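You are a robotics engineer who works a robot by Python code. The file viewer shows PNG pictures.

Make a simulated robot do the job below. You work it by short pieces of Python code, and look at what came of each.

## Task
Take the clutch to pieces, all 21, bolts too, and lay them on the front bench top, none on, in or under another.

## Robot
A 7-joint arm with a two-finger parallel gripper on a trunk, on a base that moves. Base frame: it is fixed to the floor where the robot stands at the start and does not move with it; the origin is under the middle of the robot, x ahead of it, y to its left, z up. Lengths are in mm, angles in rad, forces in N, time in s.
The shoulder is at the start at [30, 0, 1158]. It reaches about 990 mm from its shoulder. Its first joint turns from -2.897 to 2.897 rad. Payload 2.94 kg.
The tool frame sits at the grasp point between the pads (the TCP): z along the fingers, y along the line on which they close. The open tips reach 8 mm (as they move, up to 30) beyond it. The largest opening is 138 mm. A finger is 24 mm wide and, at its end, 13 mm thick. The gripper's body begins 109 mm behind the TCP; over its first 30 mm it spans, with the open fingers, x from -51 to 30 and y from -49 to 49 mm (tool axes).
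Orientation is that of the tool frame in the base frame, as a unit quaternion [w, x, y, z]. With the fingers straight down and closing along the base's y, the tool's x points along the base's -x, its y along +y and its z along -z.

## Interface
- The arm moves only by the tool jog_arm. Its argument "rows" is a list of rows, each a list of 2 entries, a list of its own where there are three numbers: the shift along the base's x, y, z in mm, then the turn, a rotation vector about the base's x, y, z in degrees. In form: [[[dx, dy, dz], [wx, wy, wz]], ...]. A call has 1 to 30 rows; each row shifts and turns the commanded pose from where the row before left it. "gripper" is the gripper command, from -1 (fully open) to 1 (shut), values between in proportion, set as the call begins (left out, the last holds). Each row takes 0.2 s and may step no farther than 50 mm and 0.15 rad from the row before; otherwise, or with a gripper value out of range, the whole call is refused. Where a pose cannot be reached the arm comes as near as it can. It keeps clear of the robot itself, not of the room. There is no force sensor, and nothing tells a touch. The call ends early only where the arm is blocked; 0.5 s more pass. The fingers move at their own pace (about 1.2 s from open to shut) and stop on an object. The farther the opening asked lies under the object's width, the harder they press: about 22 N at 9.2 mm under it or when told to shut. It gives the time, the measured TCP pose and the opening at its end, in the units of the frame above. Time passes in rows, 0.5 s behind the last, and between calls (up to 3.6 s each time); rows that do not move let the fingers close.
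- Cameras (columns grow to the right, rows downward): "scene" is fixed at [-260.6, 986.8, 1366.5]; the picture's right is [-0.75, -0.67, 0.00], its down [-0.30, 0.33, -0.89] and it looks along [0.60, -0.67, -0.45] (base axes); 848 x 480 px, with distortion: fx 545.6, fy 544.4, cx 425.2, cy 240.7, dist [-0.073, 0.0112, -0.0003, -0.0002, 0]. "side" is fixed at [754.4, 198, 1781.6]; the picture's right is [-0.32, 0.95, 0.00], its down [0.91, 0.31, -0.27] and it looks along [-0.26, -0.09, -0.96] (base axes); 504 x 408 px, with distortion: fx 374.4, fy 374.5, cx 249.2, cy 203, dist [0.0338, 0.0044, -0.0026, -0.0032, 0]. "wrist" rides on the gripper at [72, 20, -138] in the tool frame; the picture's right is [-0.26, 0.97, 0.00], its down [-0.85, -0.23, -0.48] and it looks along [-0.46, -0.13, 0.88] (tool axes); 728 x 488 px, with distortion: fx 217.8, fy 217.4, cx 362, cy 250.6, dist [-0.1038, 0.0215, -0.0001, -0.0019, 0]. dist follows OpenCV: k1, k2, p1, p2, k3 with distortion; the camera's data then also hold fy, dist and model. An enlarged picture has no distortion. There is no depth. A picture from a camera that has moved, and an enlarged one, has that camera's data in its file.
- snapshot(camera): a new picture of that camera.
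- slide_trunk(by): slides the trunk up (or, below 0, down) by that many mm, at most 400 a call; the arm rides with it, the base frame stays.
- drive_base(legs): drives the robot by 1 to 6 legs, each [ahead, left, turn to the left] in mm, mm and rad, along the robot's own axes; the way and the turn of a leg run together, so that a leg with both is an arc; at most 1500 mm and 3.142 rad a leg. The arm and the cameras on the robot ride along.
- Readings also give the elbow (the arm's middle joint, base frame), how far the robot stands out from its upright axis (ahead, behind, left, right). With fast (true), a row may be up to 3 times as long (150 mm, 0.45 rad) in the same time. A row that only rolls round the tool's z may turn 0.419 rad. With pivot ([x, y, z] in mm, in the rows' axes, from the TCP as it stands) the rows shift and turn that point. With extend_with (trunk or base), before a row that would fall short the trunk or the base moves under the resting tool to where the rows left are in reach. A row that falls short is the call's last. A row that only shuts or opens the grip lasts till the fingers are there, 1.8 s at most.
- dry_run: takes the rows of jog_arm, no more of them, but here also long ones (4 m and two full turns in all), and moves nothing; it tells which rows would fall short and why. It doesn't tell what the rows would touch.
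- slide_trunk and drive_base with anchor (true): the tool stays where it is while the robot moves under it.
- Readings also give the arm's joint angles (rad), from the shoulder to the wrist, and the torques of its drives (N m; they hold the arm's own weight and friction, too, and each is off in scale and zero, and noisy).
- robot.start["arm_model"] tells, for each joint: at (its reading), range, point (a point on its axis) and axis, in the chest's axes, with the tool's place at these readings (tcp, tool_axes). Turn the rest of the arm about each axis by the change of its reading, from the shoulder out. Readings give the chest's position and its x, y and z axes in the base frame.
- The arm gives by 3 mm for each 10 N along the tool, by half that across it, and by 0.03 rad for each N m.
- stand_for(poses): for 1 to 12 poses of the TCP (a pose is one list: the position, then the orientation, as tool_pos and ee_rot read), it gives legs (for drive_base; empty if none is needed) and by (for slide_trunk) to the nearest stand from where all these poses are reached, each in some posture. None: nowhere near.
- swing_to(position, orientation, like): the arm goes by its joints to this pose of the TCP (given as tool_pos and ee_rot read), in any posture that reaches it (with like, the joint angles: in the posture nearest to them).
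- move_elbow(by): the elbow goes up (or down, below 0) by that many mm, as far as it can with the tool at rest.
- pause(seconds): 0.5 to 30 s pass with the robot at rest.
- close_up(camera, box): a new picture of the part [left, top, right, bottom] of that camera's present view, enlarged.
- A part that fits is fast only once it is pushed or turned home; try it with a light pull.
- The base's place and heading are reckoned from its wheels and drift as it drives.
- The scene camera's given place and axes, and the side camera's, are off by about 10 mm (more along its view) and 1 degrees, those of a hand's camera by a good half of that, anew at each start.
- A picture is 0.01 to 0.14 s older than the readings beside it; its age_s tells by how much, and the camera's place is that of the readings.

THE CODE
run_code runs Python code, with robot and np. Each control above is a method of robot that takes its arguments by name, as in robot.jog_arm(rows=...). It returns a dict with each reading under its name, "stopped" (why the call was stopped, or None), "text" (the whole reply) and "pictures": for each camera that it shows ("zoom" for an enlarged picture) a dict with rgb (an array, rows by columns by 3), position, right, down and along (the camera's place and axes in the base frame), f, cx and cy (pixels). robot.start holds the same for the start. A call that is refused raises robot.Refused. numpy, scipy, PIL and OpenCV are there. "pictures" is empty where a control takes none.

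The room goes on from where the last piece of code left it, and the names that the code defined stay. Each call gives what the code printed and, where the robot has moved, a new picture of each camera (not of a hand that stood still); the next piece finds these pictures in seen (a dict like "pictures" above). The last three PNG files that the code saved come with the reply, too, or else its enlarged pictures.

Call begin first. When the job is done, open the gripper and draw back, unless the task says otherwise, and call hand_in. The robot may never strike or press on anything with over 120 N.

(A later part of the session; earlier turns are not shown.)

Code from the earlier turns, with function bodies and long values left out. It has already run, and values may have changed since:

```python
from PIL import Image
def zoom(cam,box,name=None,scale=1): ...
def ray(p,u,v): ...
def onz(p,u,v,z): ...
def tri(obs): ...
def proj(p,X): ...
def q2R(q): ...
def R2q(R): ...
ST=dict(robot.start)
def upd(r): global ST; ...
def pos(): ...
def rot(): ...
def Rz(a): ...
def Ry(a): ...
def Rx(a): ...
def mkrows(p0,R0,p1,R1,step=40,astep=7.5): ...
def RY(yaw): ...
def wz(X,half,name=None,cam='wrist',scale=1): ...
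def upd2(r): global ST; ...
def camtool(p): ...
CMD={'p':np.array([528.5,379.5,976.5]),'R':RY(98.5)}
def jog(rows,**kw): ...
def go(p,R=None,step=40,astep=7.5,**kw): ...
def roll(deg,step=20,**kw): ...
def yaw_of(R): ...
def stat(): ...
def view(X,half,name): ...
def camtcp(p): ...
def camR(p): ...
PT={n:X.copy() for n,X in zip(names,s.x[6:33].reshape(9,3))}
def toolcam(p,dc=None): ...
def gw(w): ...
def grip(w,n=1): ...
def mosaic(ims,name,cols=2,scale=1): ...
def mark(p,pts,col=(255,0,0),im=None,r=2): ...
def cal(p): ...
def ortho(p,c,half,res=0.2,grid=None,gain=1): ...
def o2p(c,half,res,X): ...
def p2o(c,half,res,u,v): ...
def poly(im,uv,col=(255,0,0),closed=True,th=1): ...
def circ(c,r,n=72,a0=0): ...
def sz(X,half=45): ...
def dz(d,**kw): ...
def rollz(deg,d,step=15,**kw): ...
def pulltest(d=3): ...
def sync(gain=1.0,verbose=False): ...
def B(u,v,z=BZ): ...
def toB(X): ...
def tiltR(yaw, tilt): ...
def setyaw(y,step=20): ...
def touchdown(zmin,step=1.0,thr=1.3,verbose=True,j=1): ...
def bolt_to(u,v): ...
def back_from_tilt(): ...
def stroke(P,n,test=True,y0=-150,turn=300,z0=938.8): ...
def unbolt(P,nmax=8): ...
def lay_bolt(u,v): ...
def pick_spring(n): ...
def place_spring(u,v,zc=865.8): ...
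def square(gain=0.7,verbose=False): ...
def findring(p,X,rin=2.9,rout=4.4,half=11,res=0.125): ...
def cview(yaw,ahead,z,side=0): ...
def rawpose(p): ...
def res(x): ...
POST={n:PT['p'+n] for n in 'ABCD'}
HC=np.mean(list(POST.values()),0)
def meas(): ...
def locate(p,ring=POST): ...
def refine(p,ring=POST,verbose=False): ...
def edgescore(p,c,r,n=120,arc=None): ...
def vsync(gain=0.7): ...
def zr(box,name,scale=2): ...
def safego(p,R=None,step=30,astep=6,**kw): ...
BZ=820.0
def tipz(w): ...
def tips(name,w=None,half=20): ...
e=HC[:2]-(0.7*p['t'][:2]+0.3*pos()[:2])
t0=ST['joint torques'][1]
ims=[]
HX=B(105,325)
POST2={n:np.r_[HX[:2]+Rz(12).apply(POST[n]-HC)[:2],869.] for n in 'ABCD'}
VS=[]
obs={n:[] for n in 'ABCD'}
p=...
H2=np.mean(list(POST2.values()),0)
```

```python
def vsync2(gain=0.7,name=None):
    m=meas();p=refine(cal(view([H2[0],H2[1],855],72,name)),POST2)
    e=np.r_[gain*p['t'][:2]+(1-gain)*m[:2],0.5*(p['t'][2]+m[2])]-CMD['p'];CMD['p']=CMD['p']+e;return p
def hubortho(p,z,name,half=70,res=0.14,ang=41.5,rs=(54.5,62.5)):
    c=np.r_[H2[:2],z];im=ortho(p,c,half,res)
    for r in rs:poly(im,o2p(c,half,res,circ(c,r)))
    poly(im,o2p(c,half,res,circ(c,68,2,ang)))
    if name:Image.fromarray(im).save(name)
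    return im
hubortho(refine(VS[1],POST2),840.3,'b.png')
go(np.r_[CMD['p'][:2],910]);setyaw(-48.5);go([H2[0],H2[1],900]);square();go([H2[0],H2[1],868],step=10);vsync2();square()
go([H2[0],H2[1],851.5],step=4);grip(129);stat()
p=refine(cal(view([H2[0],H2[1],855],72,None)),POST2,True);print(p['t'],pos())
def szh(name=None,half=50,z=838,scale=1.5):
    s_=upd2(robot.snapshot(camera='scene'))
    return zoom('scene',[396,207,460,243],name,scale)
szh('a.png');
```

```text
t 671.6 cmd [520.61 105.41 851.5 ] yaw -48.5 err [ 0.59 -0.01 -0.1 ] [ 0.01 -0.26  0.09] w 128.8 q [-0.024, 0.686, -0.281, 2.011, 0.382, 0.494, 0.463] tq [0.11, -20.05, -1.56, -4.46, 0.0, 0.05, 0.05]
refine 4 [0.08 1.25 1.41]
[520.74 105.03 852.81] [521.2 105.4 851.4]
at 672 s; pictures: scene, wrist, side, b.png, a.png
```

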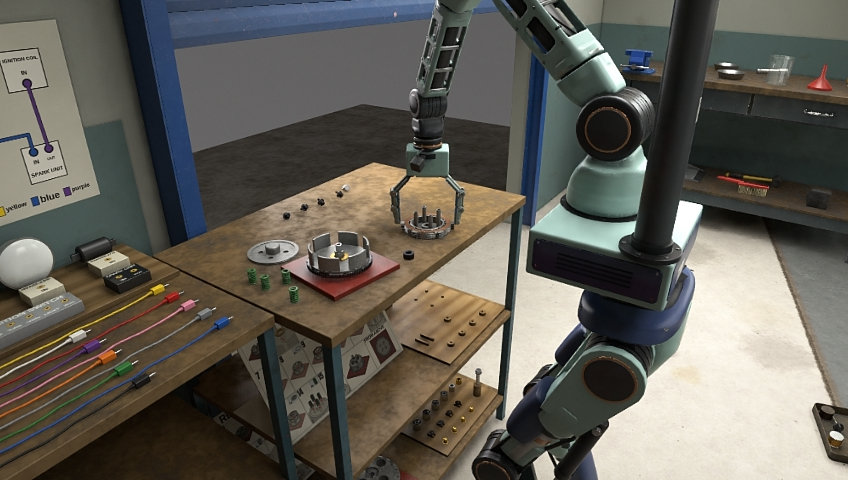

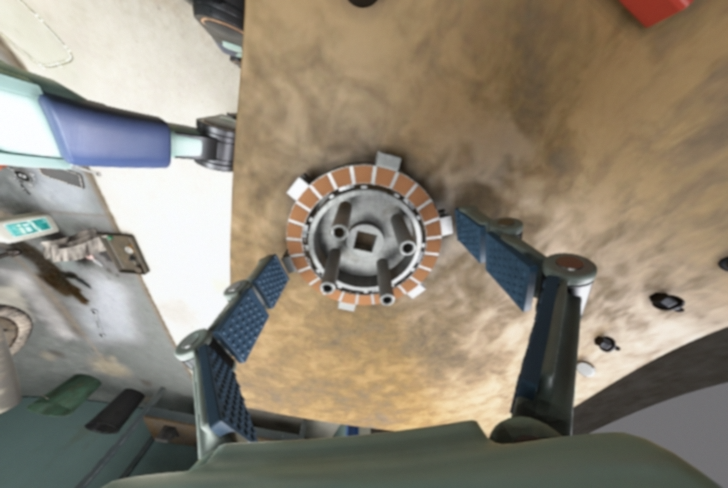

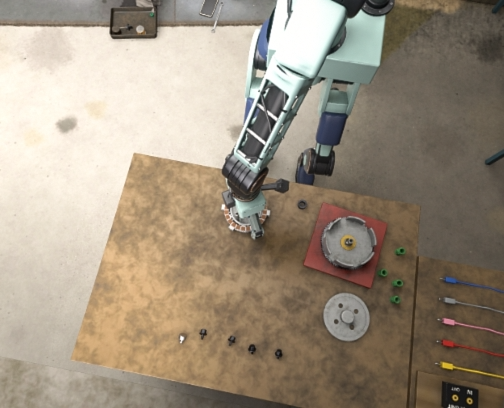

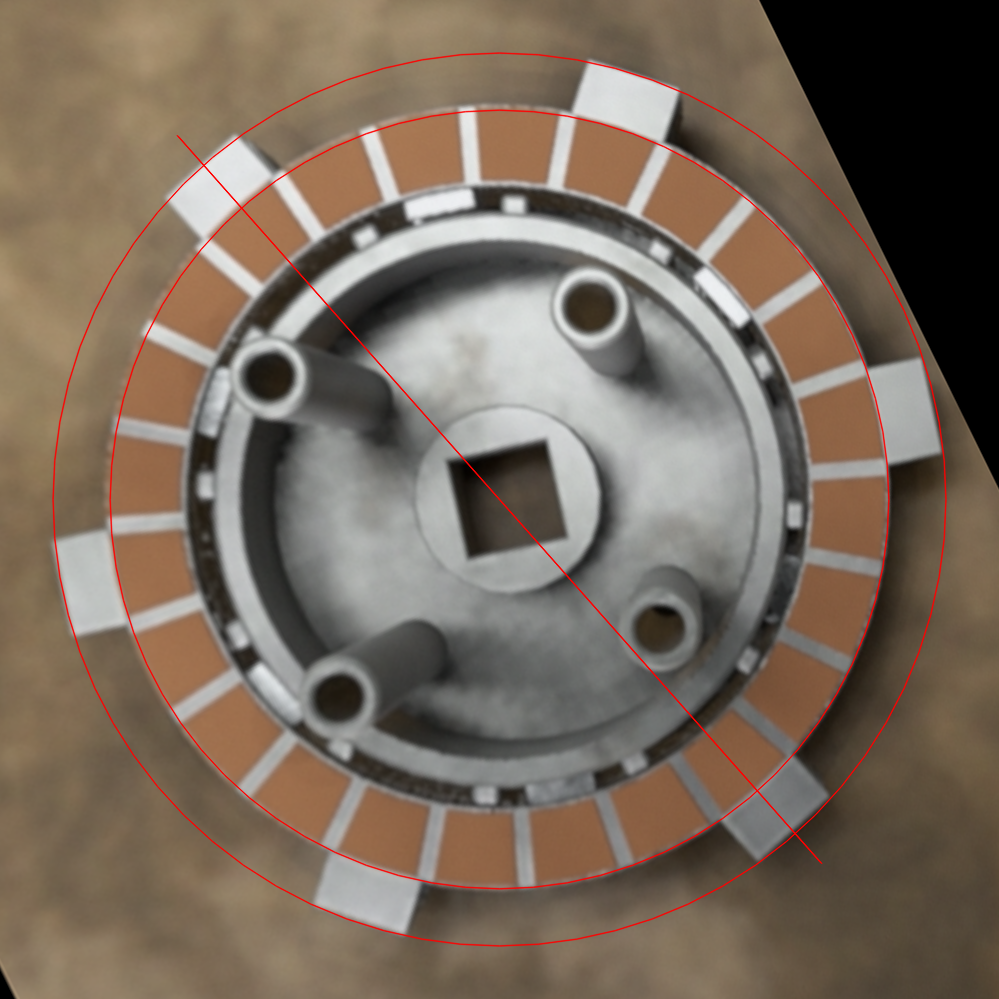

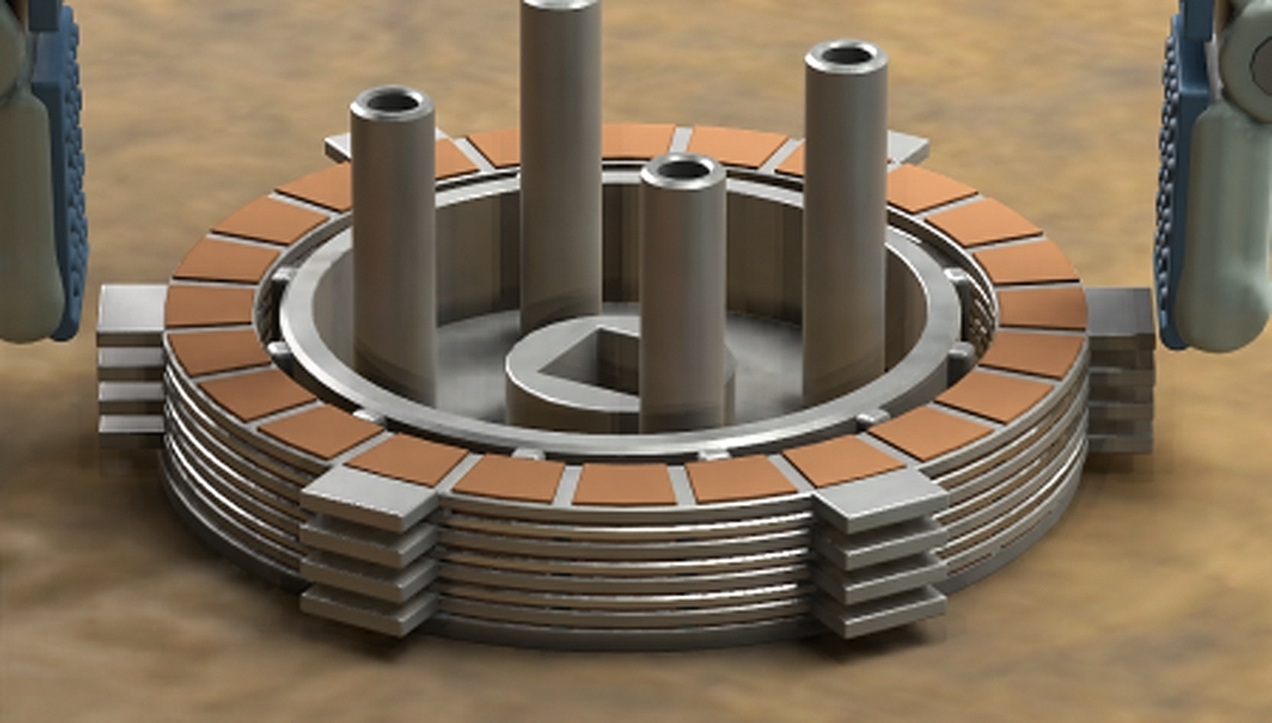

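```python
def szh(name=None,scale=1.0,box=(391,203,465,243)):
    return zoom('scene',list(box),name,scale)['rgb']
dz(-1.6);stat();a=szh()
grip(117);stat();b=szh()
dz(5,step=2);stat();c=szh()
mosaic([i[60:] for i in(a,b,c)],'a.png',1,1.2)
```

```text
t 672.1 cmd [520.61 105.41 849.9 ] yaw -48.5 err [0.69 0.89 0.4 ] [ 0.01 -0.26  0.09] w 128.8 q [-0.023, 0.688, -0.281, 2.009, 0.384, 0.492, 0.463] tq [0.37, -19.92, -1.37, -4.6, 0.06, -0.04, 0.01]
t 672.7 cmd [520.61 105.41 849.9 ] yaw -48.5 err [1.69 0.59 3.8 ] [-0.1   0.05 -0.02] w 119.8 q [-0.033, 0.684, -0.29, 2.004, 0.377, 0.504, 0.473] tq [0.32, -15.12, -1.69, -3.09, -0.14, -0.09, 0.05]
t 673.6 cmd [520.61 105.41 854.9 ] yaw -48.5 err [0.99 0.19 1.  ] [ 0.06 -0.15 -0.02] w 117.3 q [-0.028, 0.675, -0.286, 2.011, 0.379, 0.503, 0.466] tq [0.8, -19.93, -1.67, -3.75, -0.06, 0.1, -0.01]
at 674 s; pictures: scene, wrist, side, a.png
```

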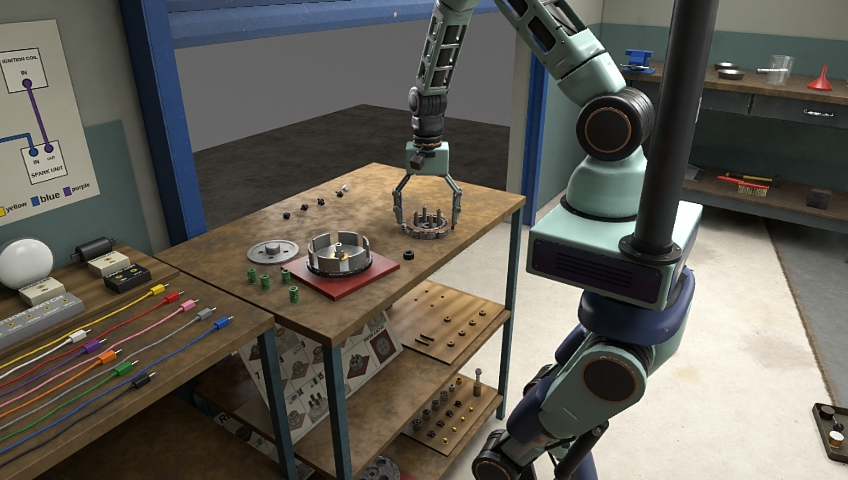

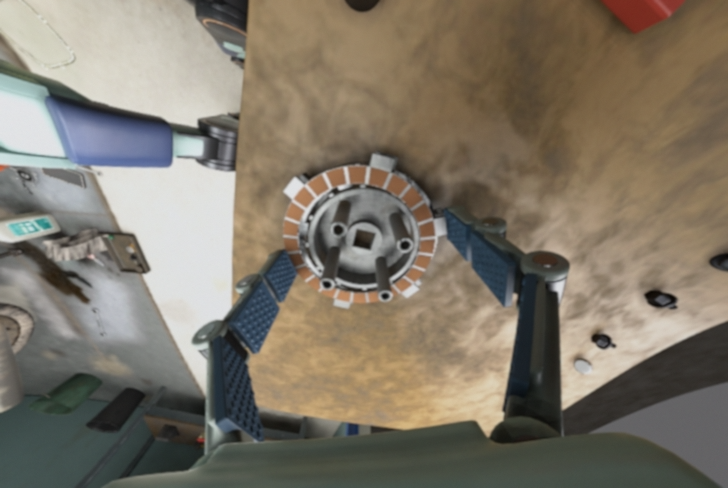

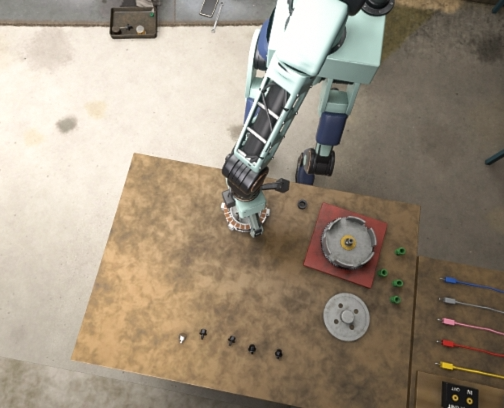

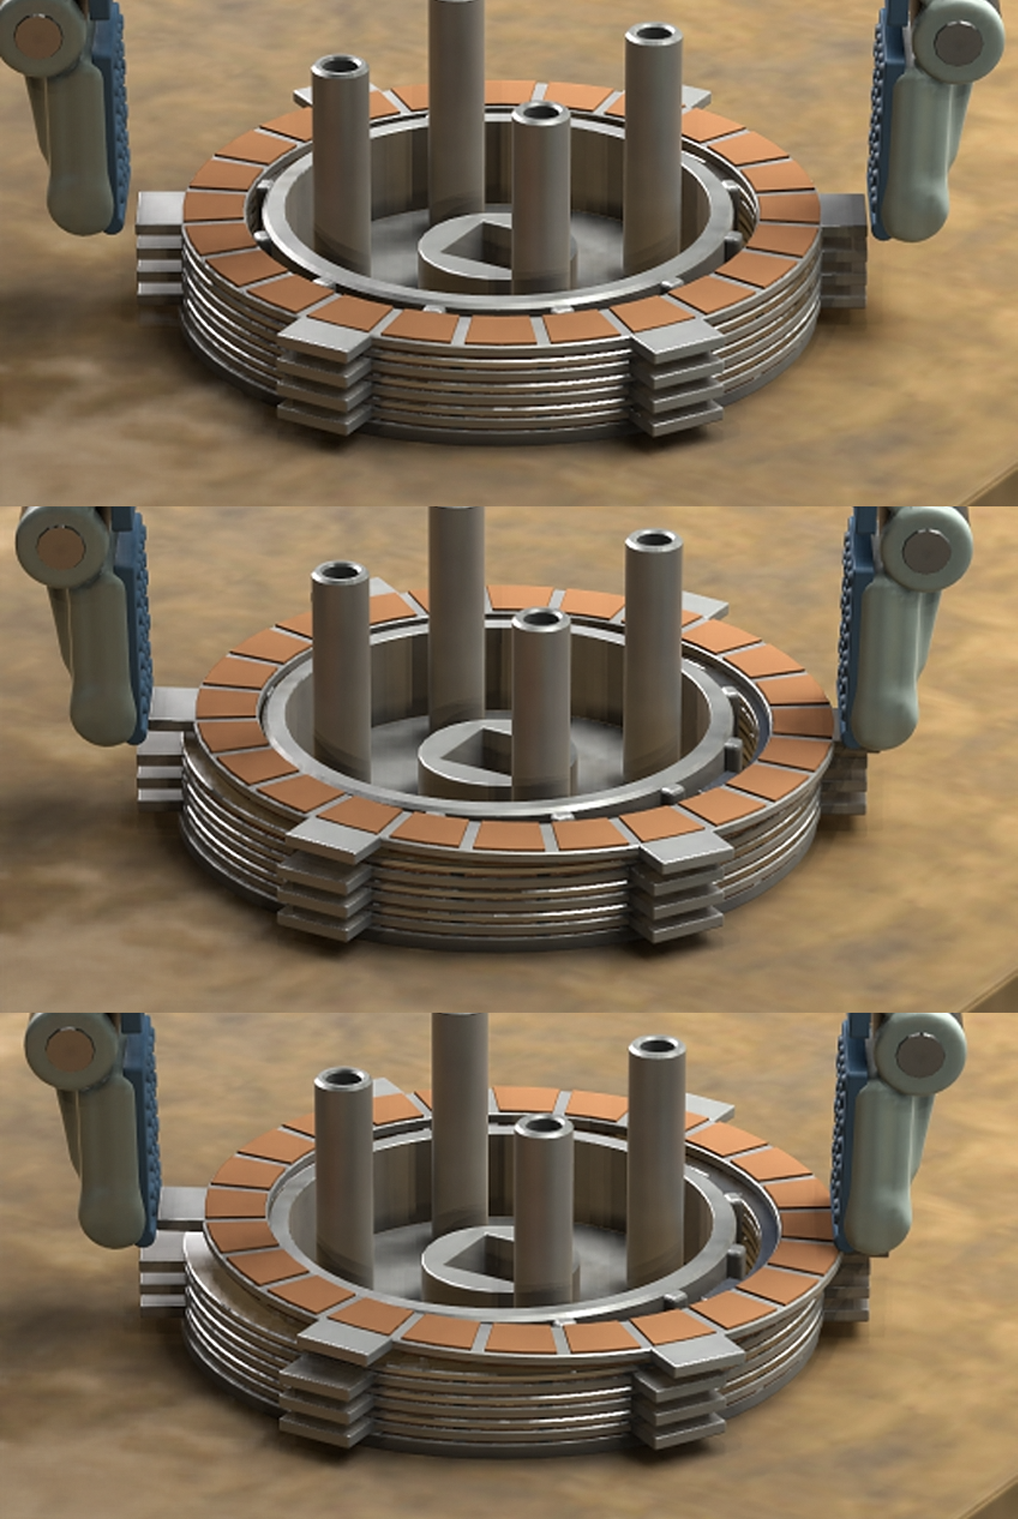

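```python
grip(137);stat();a=szh('a.png',1.5)
p=vsync2();print(p['t'],pos());hubortho(p,839.5,'b.png');
ims=tips('c.png',half=14)
```

```text
t 674.4 cmd [520.61 105.41 854.9 ] yaw -48.5 err [0.89 0.19 1.1 ] [ 0.06 -0.15 -0.02] w 137.4 q [-0.028, 0.675, -0.286, 2.011, 0.379, 0.503, 0.466] tq [0.0, -19.39, -1.59, -4.79, 0.01, 0.08, 0.07]
[520.99 105.42 857.39] [521.5 105.6 856. ]
at 674 s; pictures: scene, wrist, side, a.png, b.png, c.png
```

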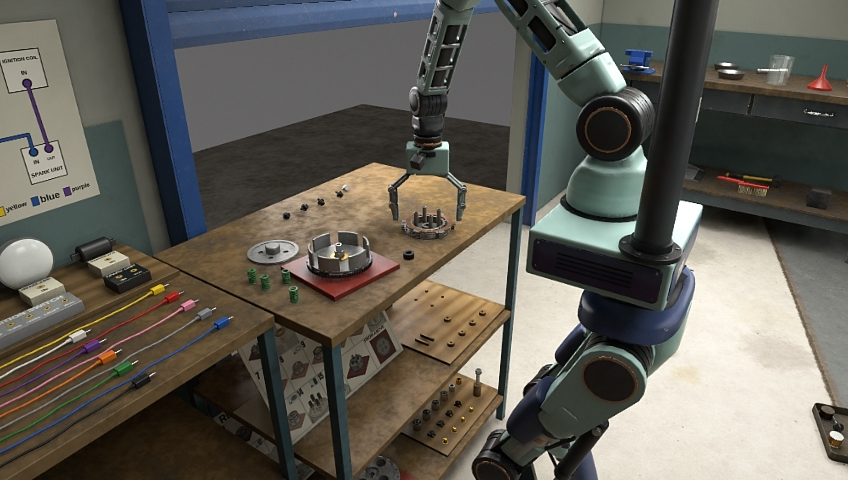

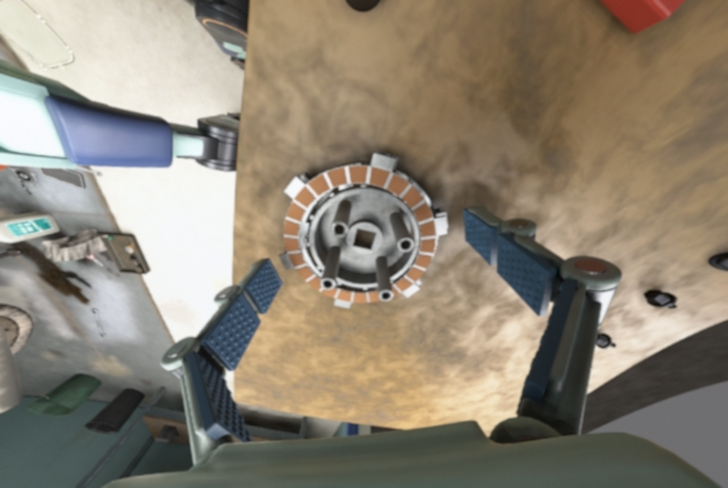

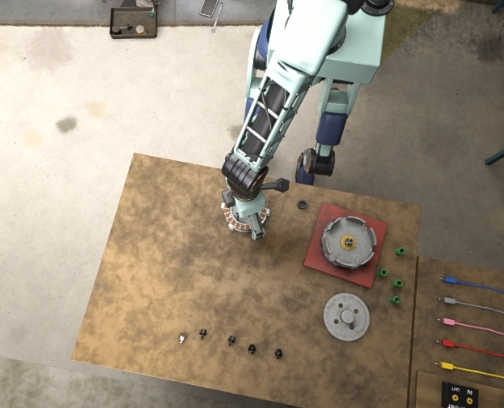

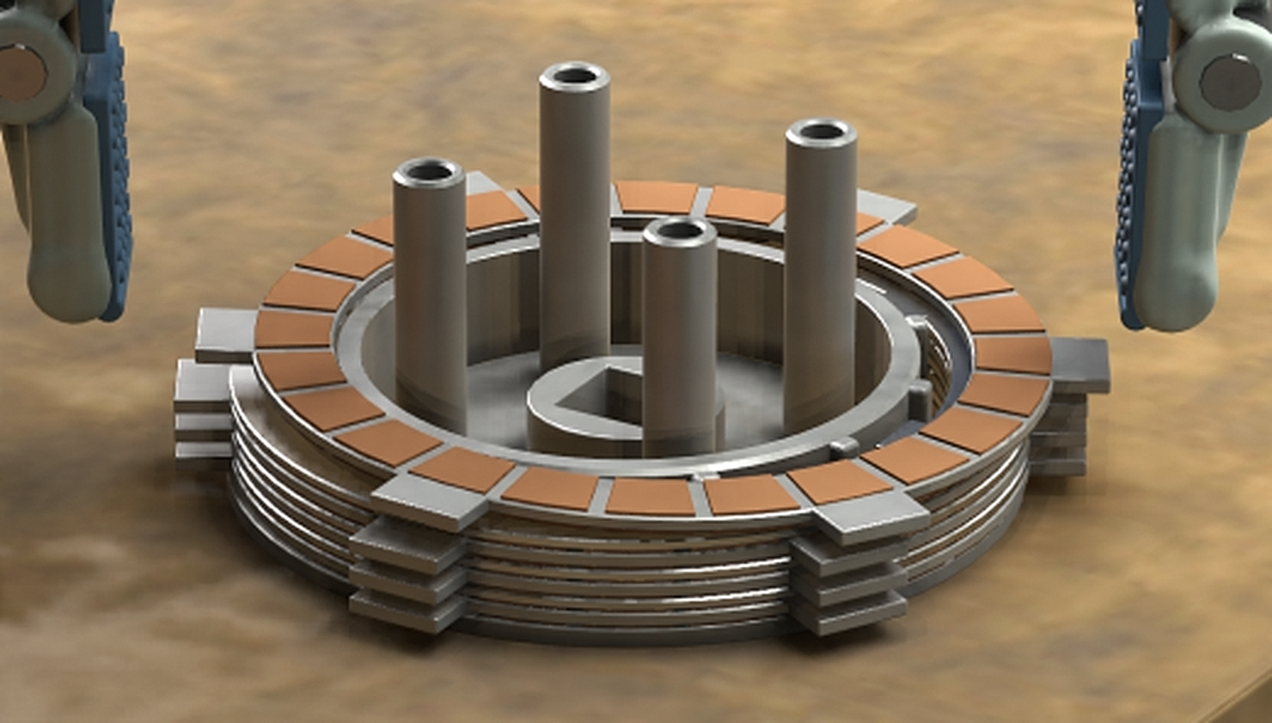

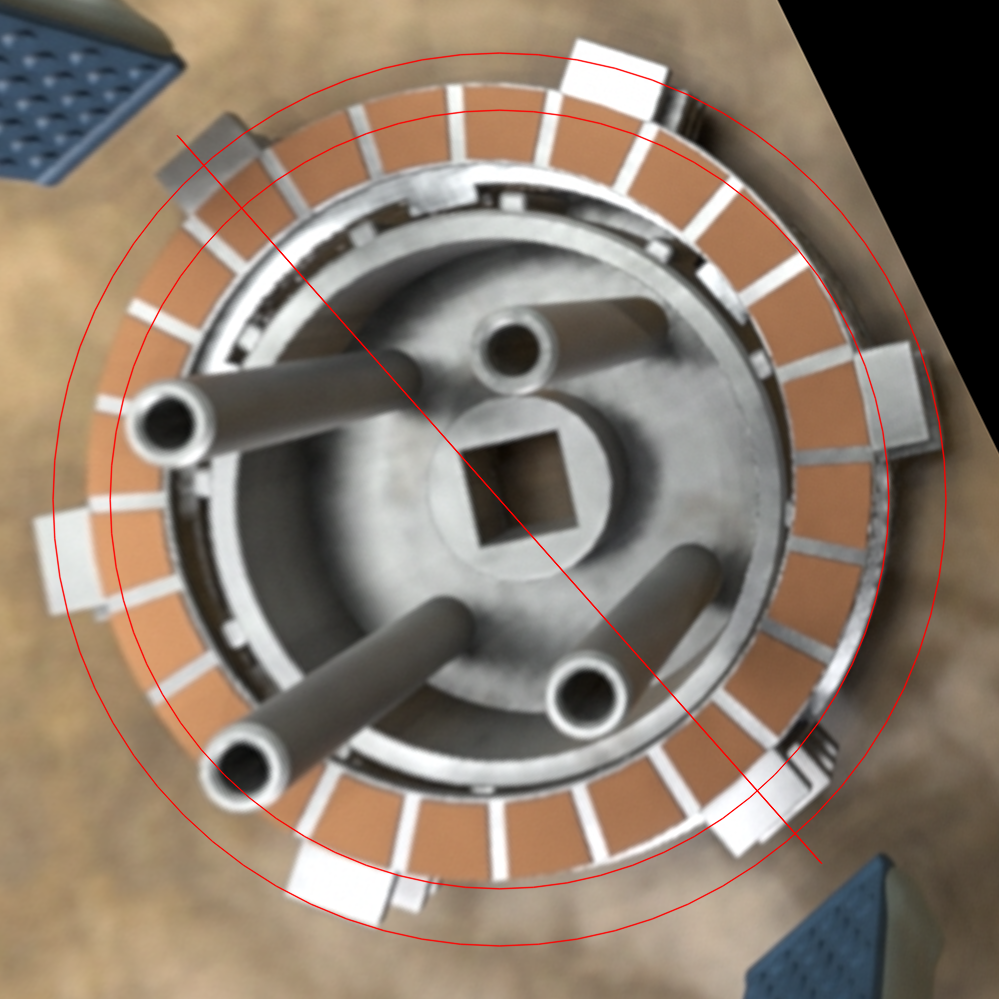

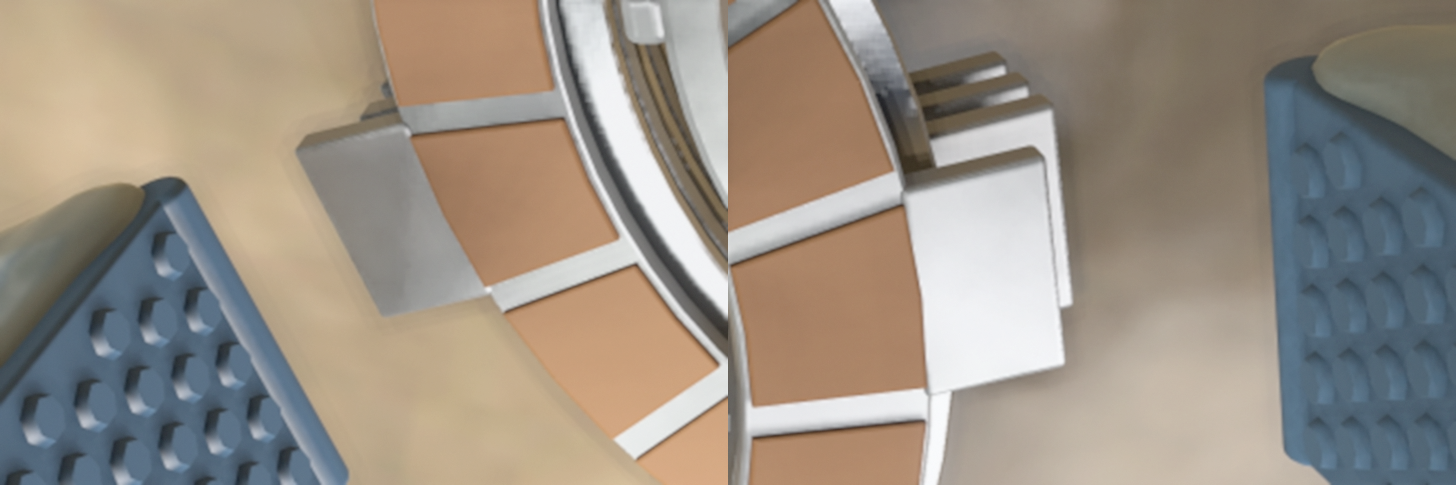

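```python
ey=np.array([np.cos(np.radians(41.5)),np.sin(np.radians(41.5)),0])
P=np.r_[H2[:2],0]-2.7*ey
go([P[0],P[1],856]);go([P[0],P[1],848.6],step=4);grip(129);stat()
p=refine(cal(view([H2[0],H2[1],855],72,None)),POST2,True);print(p['t'],pos())
szh('a.png',1.5);
```

```text
t 676.4 cmd [518.59 103.62 848.6 ] yaw -48.5 err [ 0.11  1.18 -1.4 ] [ 0.01 -0.26  0.09] w 129.3 q [-0.016, 0.691, -0.274, 2.018, 0.387, 0.478, 0.454] tq [0.44, -19.93, -1.39, -4.4, 0.02, -0.04, 0.0]
refine 4 [1.25 0.26 1.27]
[518.33 104.08 848.41] [518.7 104.8 847.2]
at 676 s; pictures: scene, wrist, side, a.png
```

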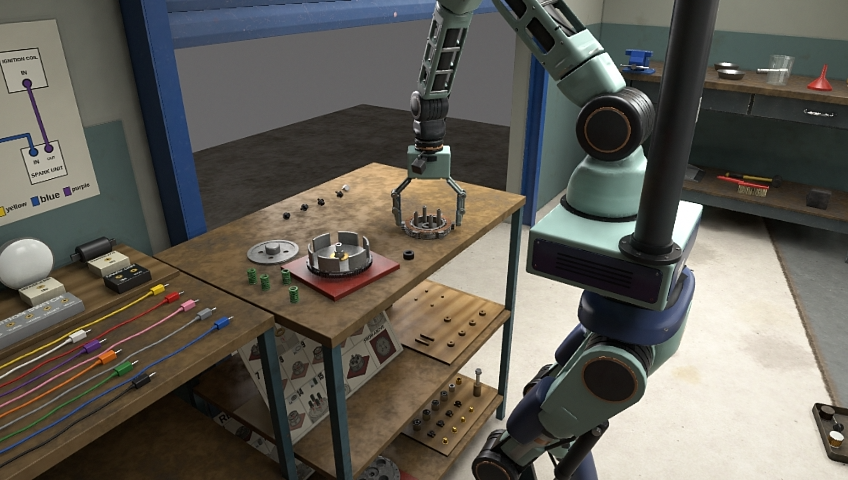

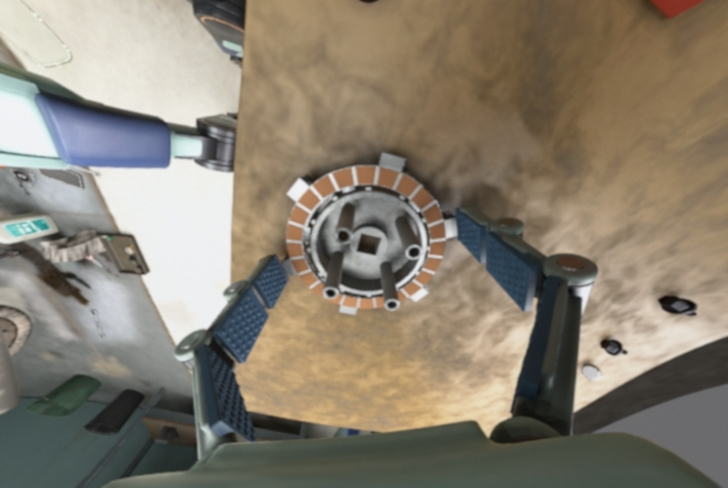

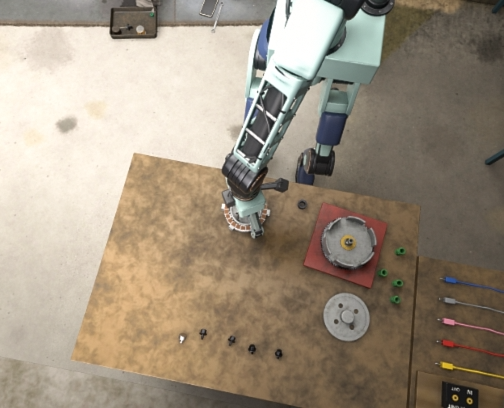

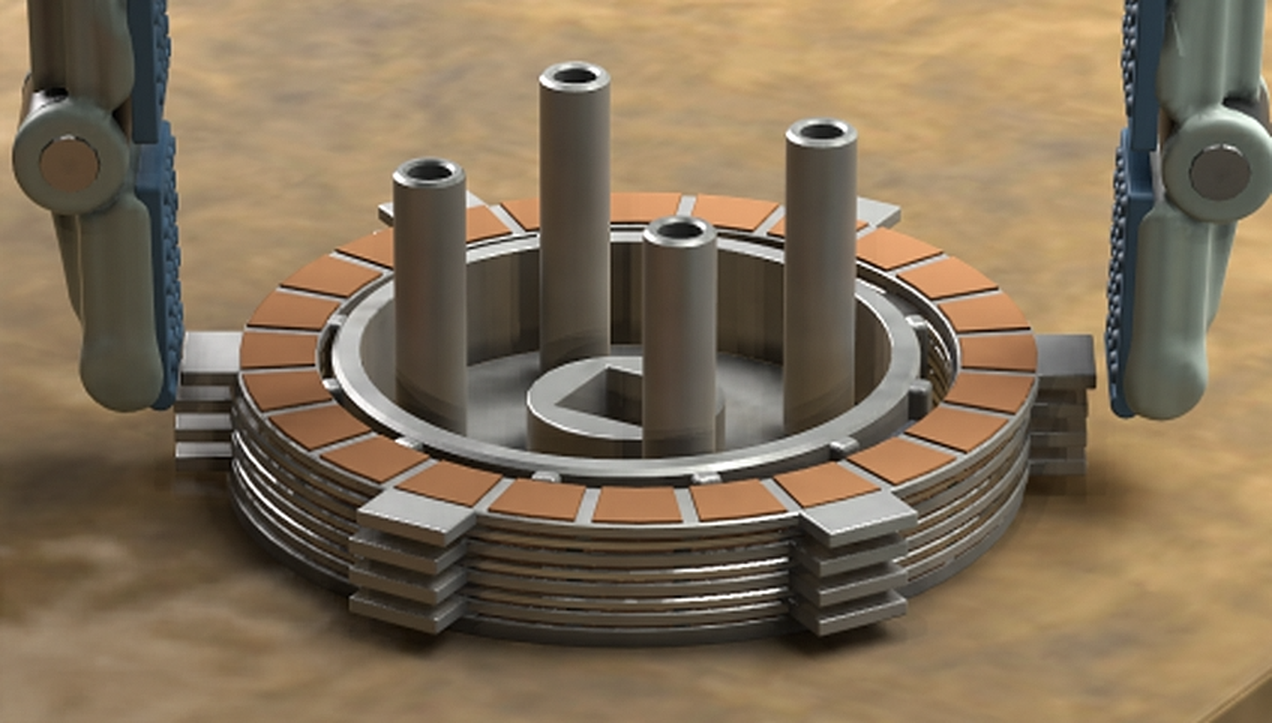

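```python
P=np.r_[H2[:2],0]-1.2*ey
go([P[0],P[1],856],step=4);go([P[0],P[1],850.6],step=3);stat()
p=refine(cal(view([H2[0],H2[1],855],72,None)),POST2,True);print(p['t'],pos())
szh('a.png',1.5);
```

```text
t 677.8 cmd [519.71 104.62 850.6 ] yaw -48.5 err [ 0.49  0.38 -1.8 ] [ 0.1  -0.05 -0.02] w 129.3 q [-0.019, 0.688, -0.278, 2.016, 0.386, 0.485, 0.459] tq [0.61, -19.8, -1.28, -4.22, 0.05, -0.09, 0.0]
refine 4 [1.36 0.4  1.85]
[518.96 104.71 850.74] [520.2 105.  848.8]
at 678 s; pictures: scene, wrist, side, a.png
```

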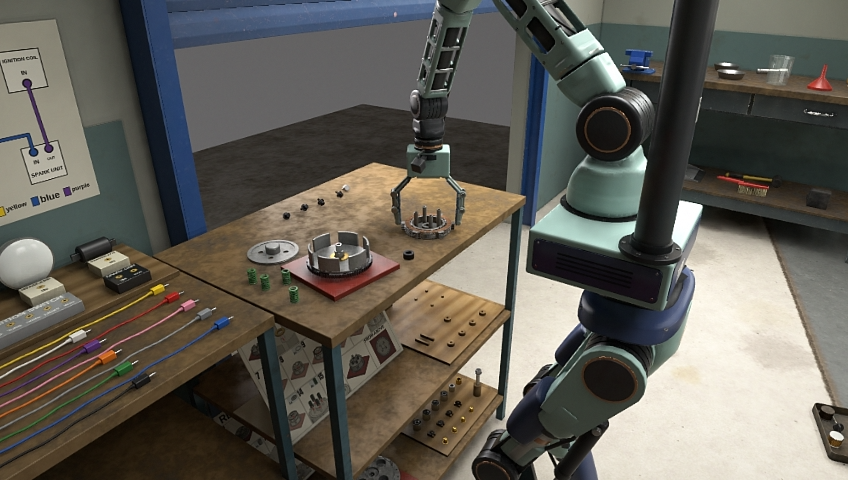

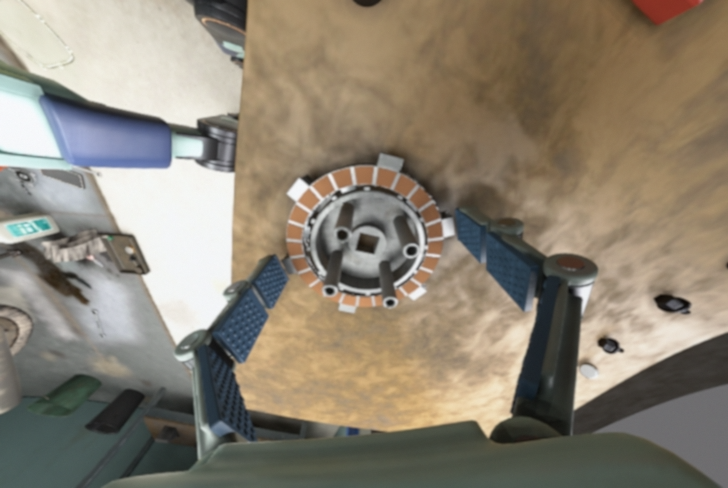

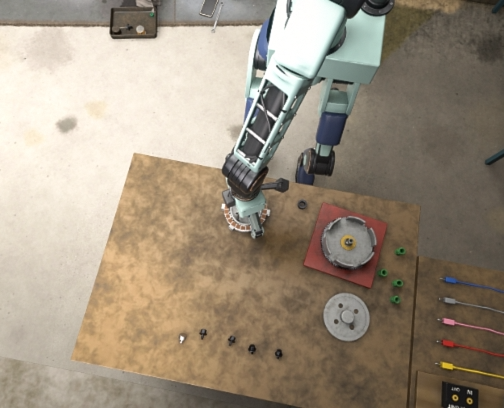

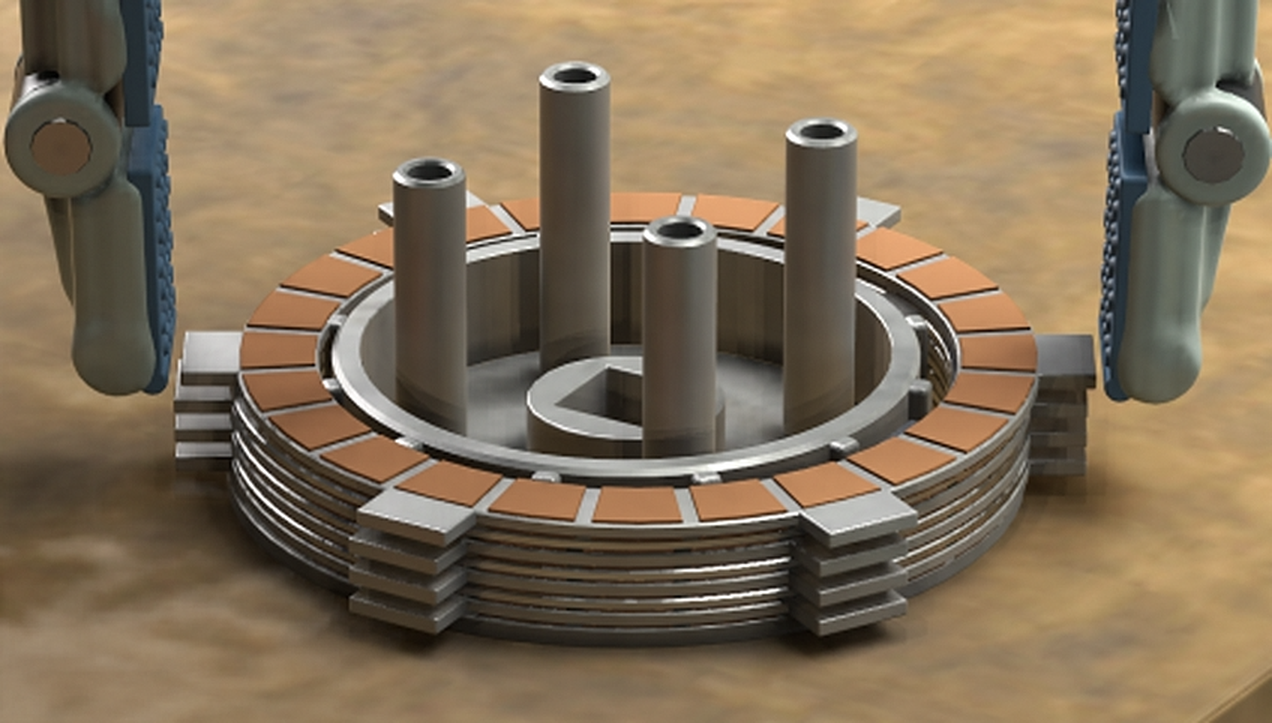

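```python
grip(120);stat();b=szh()
dz(6,step=2);stat();c=szh()
mosaic([i[60:] for i in(b,c)],'a.png',1,1.4)
```

```text
t 678.3 cmd [519.71 104.62 850.6 ] yaw -48.5 err [ 0.39  0.38 -1.8 ] [ 0.1  -0.05 -0.02] w 126.7 q [-0.019, 0.688, -0.278, 2.016, 0.386, 0.485, 0.459] tq [-0.1, -20.09, -1.7, -4.49, -0.04, -0.03, 0.09]
t 679.3 cmd [519.71 104.62 856.6 ] yaw -48.5 err [ 0.69  0.48 -1.5 ] [ 0.06 -0.15 -0.02] w 126.7 q [-0.024, 0.675, -0.284, 2.016, 0.379, 0.497, 0.463] tq [0.41, -19.44, -1.79, -4.72, -0.06, 0.16, 0.04]
at 679 s; pictures: scene, wrist, side, a.png
```

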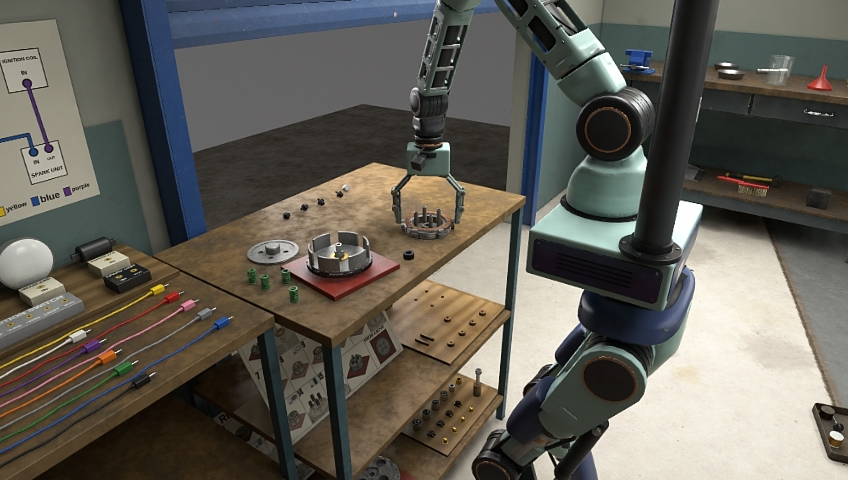

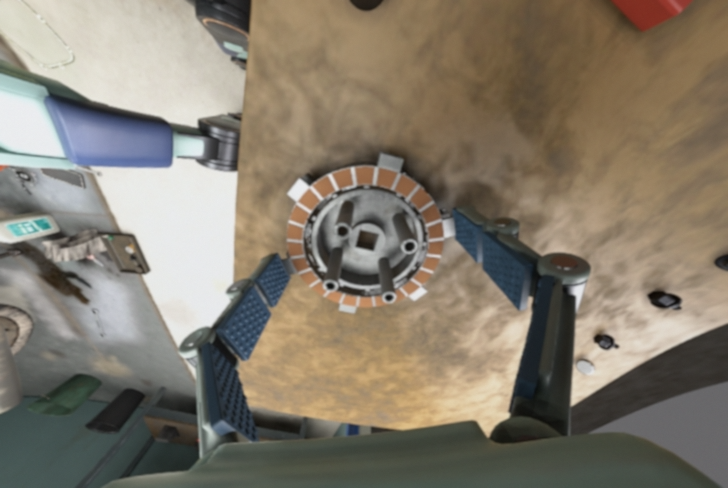

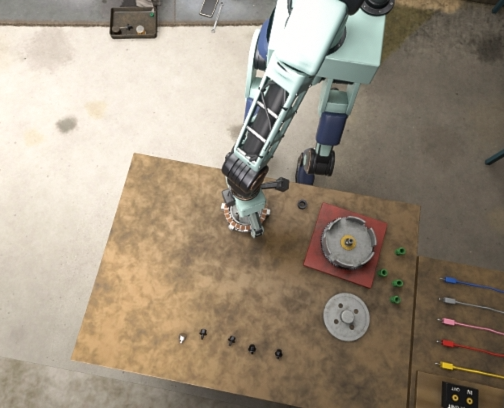

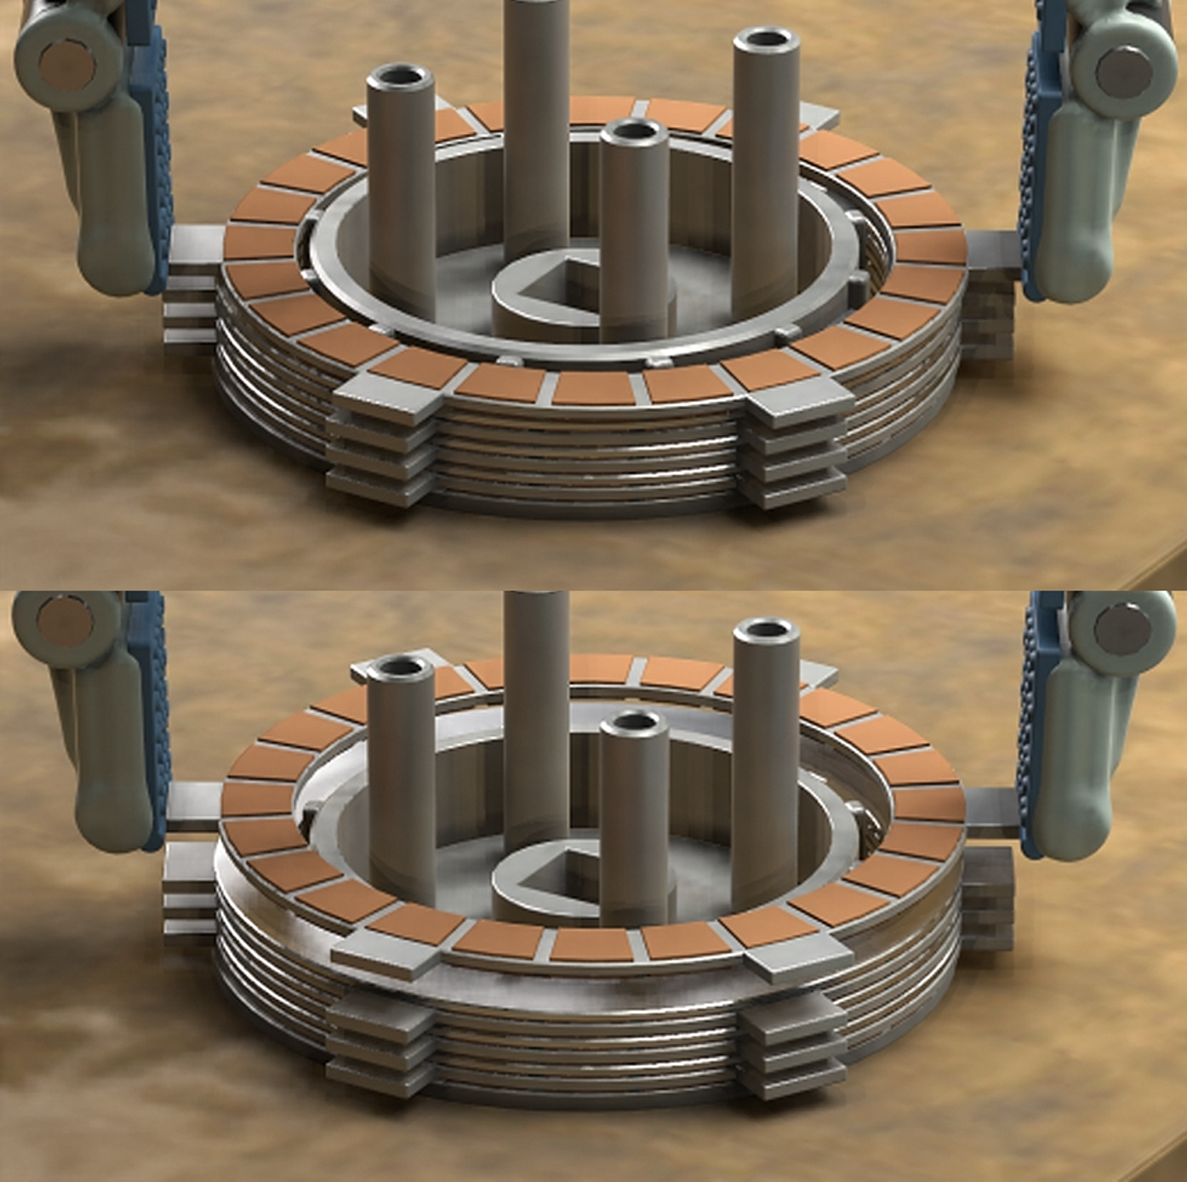

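```python
go(np.r_[CMD['p'][:2],905],step=8);stat()
from scipy.optimize import minimize
rad=np.array([63.5]*4+[55]*3)
fixed=[((105,325),66),((322,620),56),((58,468),12),((135,465),18),((440,285),12),((432,360),12),((440,410),12),((442,470),12),((440,238),12)]
rp=np.array([toB(PT[n]) for n in('NR','FR','FL','NL')])
def segd(p,a,b):
    t=np.clip((p-a)@(b-a)/((b-a)@(b-a)),0,1);return np.linalg.norm(p-a-t*(b-a))
def gaps(x):
    P=x[:14].reshape(7,2);g=[]
    for i in range(7):
        for j in range(i):g.append(np.linalg.norm(P[i]-P[j])-rad[i]-rad[j])
        for c,r in fixed:g.append(np.linalg.norm(P[i]-c)-rad[i]-r)
        g+=[P[i,0]-rad[i],P[i,1]-rad[i],min(segd(P[i],rp[k],rp[(k+1)%4]) for k in range(4))-rad[i],(490-P[i,1]+20)]
    return np.array(g)
best=[]
rng=np.random.default_rng(0)
for k in range(40):
    x0=np.r_[np.c_[rng.uniform(70,330,7),rng.uniform(70,480,7)].ravel(),0]
    r=minimize(lambda x:-x[14],x0,method='SLSQP',constraints=[dict(type='ineq',fun=lambda x:np.r_[gaps(x)-x[14],682-np.linalg.norm(x[:14].reshape(7,2)-[-324,414],axis=1)])],options=dict(maxiter=150))
    if r.success:best.append((r.x[14],r.x[:14].reshape(7,2)))
best.sort(key=lambda b:-b[0])
for b in best[:3]:print(round(b[0],1),np.round(b[1]).tolist())
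```

```text
t 681.0 cmd [519.71 104.62 905.  ] yaw -48.5 err [-0.21 -0.22 -2.  ] [ 0.1  -0.05 -0.02] w 126.7 q [-0.07, 0.567, -0.342, 2.018, 0.325, 0.606, 0.508] tq [-0.03, -19.16, -1.73, -5.59, -0.05, 0.14, 0.09]
20.0 [[326.0, 207.0], [179.0, 195.0], [226.0, 413.0], [84.0, 84.0], [346.0, 344.0], [259.0, 80.0], [353.0, 489.0]]
20.0 [[326.0, 207.0], [179.0, 195.0], [226.0, 413.0], [84.0, 84.0], [346.0, 344.0], [353.0, 474.0], [253.0, 75.0]]
19.1 [[348.0, 484.0], [241.0, 385.0], [83.0, 178.0], [297.0, 133.0], [222.0, 248.0], [348.0, 297.0], [173.0, 74.0]]
at 681 s; pictures: scene, wrist, side
```

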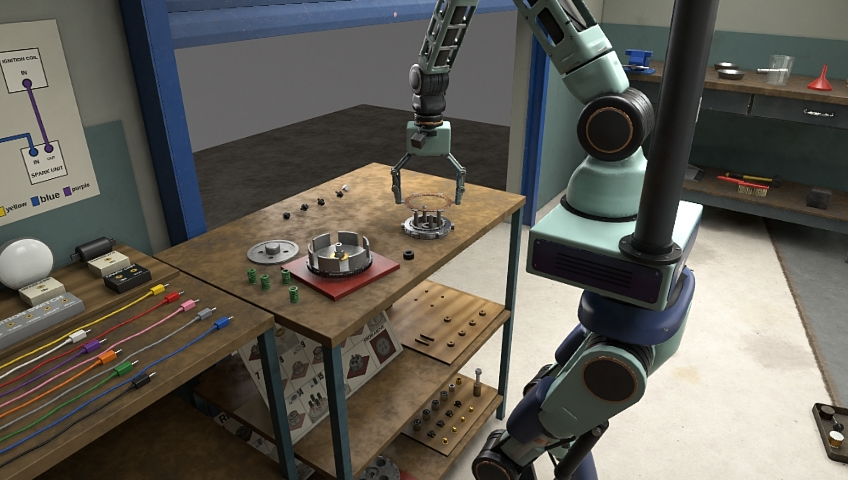

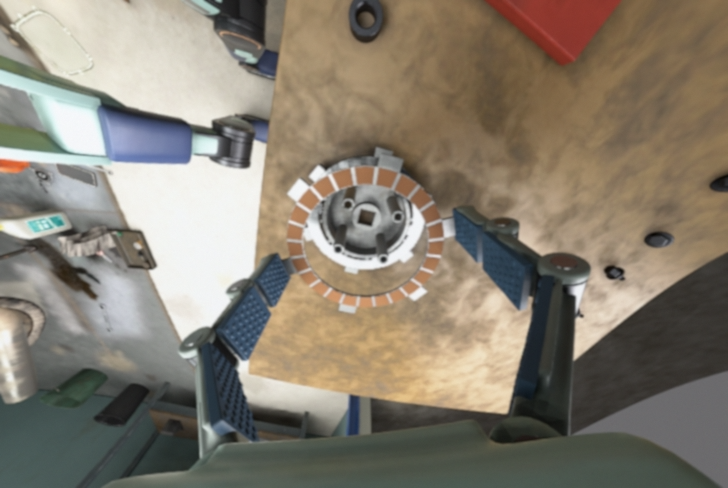

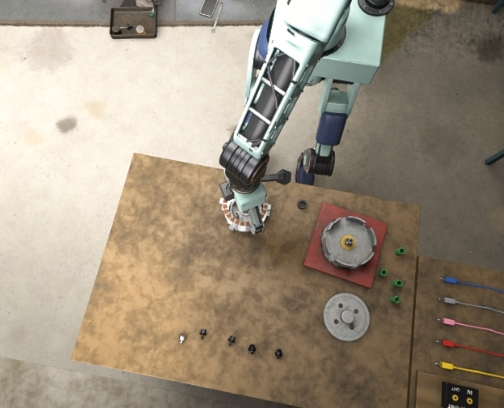

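```python
FS=[(346,484),(297,133),(83,178),(241,385)];SS=[(346,297),(173,74),(222,248)]
OBST=[((105,325),64),((322,620),57),((58,468),13),((440,285),14),((432,360),14),((440,410),14),((442,470),14),((440,238),14)]
def bestyaw(c,w):
    out=[]
    for y in np.arange(-75,91,5):
        a=np.radians(y+90-8.4);e=np.array([np.cos(a),np.sin(a)]);n=np.array([-e[1],e[0]])
        pts=np.array([np.array(c)+s*r*e+l*n for s in(1,-1) for r in(w/2,w/2+10,w/2+19) for l in(-13,0,13)])
        d=min(np.min(np.linalg.norm(pts-o,axis=1))-r for o,r in OBST)
        d=min(d,min(segd(p,rp[k],rp[(k+1)%4]) for k in range(4) for p in pts)-8)
        out.append((min(d,25)-0.02*abs(y+20),y,d))
    return max(out)[1:]
def place_plate(c,r,zc=900):
    w=ST['width'];y,d=bestyaw(c,w);print('yaw',y,'clear',d)
    X=B(*c);z0=BZ+tipz(w)
    zc=max(zc,CMD['p'][2])
    go([CMD['p'][0],CMD['p'][1],zc]);setyaw(y,step=8);safego([X[0],X[1],zc],step=22);assert abs(ST['width']-w)<1.5
    safego([X[0],X[1],z0+16],step=14);sync();square();go([X[0],X[1],z0+4],step=5)
    print(touchdown(z0-4,verbose=False),pos(),ST['width'])
    dz(0.7);grip(min(138,w+8));dz(14,step=5);go([X[0],X[1],zc+10],step=25)
    OBST.append((c,r));return X
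X=place_plate(FS[0],63)
p=view(X,90,'a.png')
```

```text
yaw -25 clear 26.85161624549258
True [735.4 297.8 834.4] 126.7
at 694 s; pictures: scene, wrist, side, a.png
```

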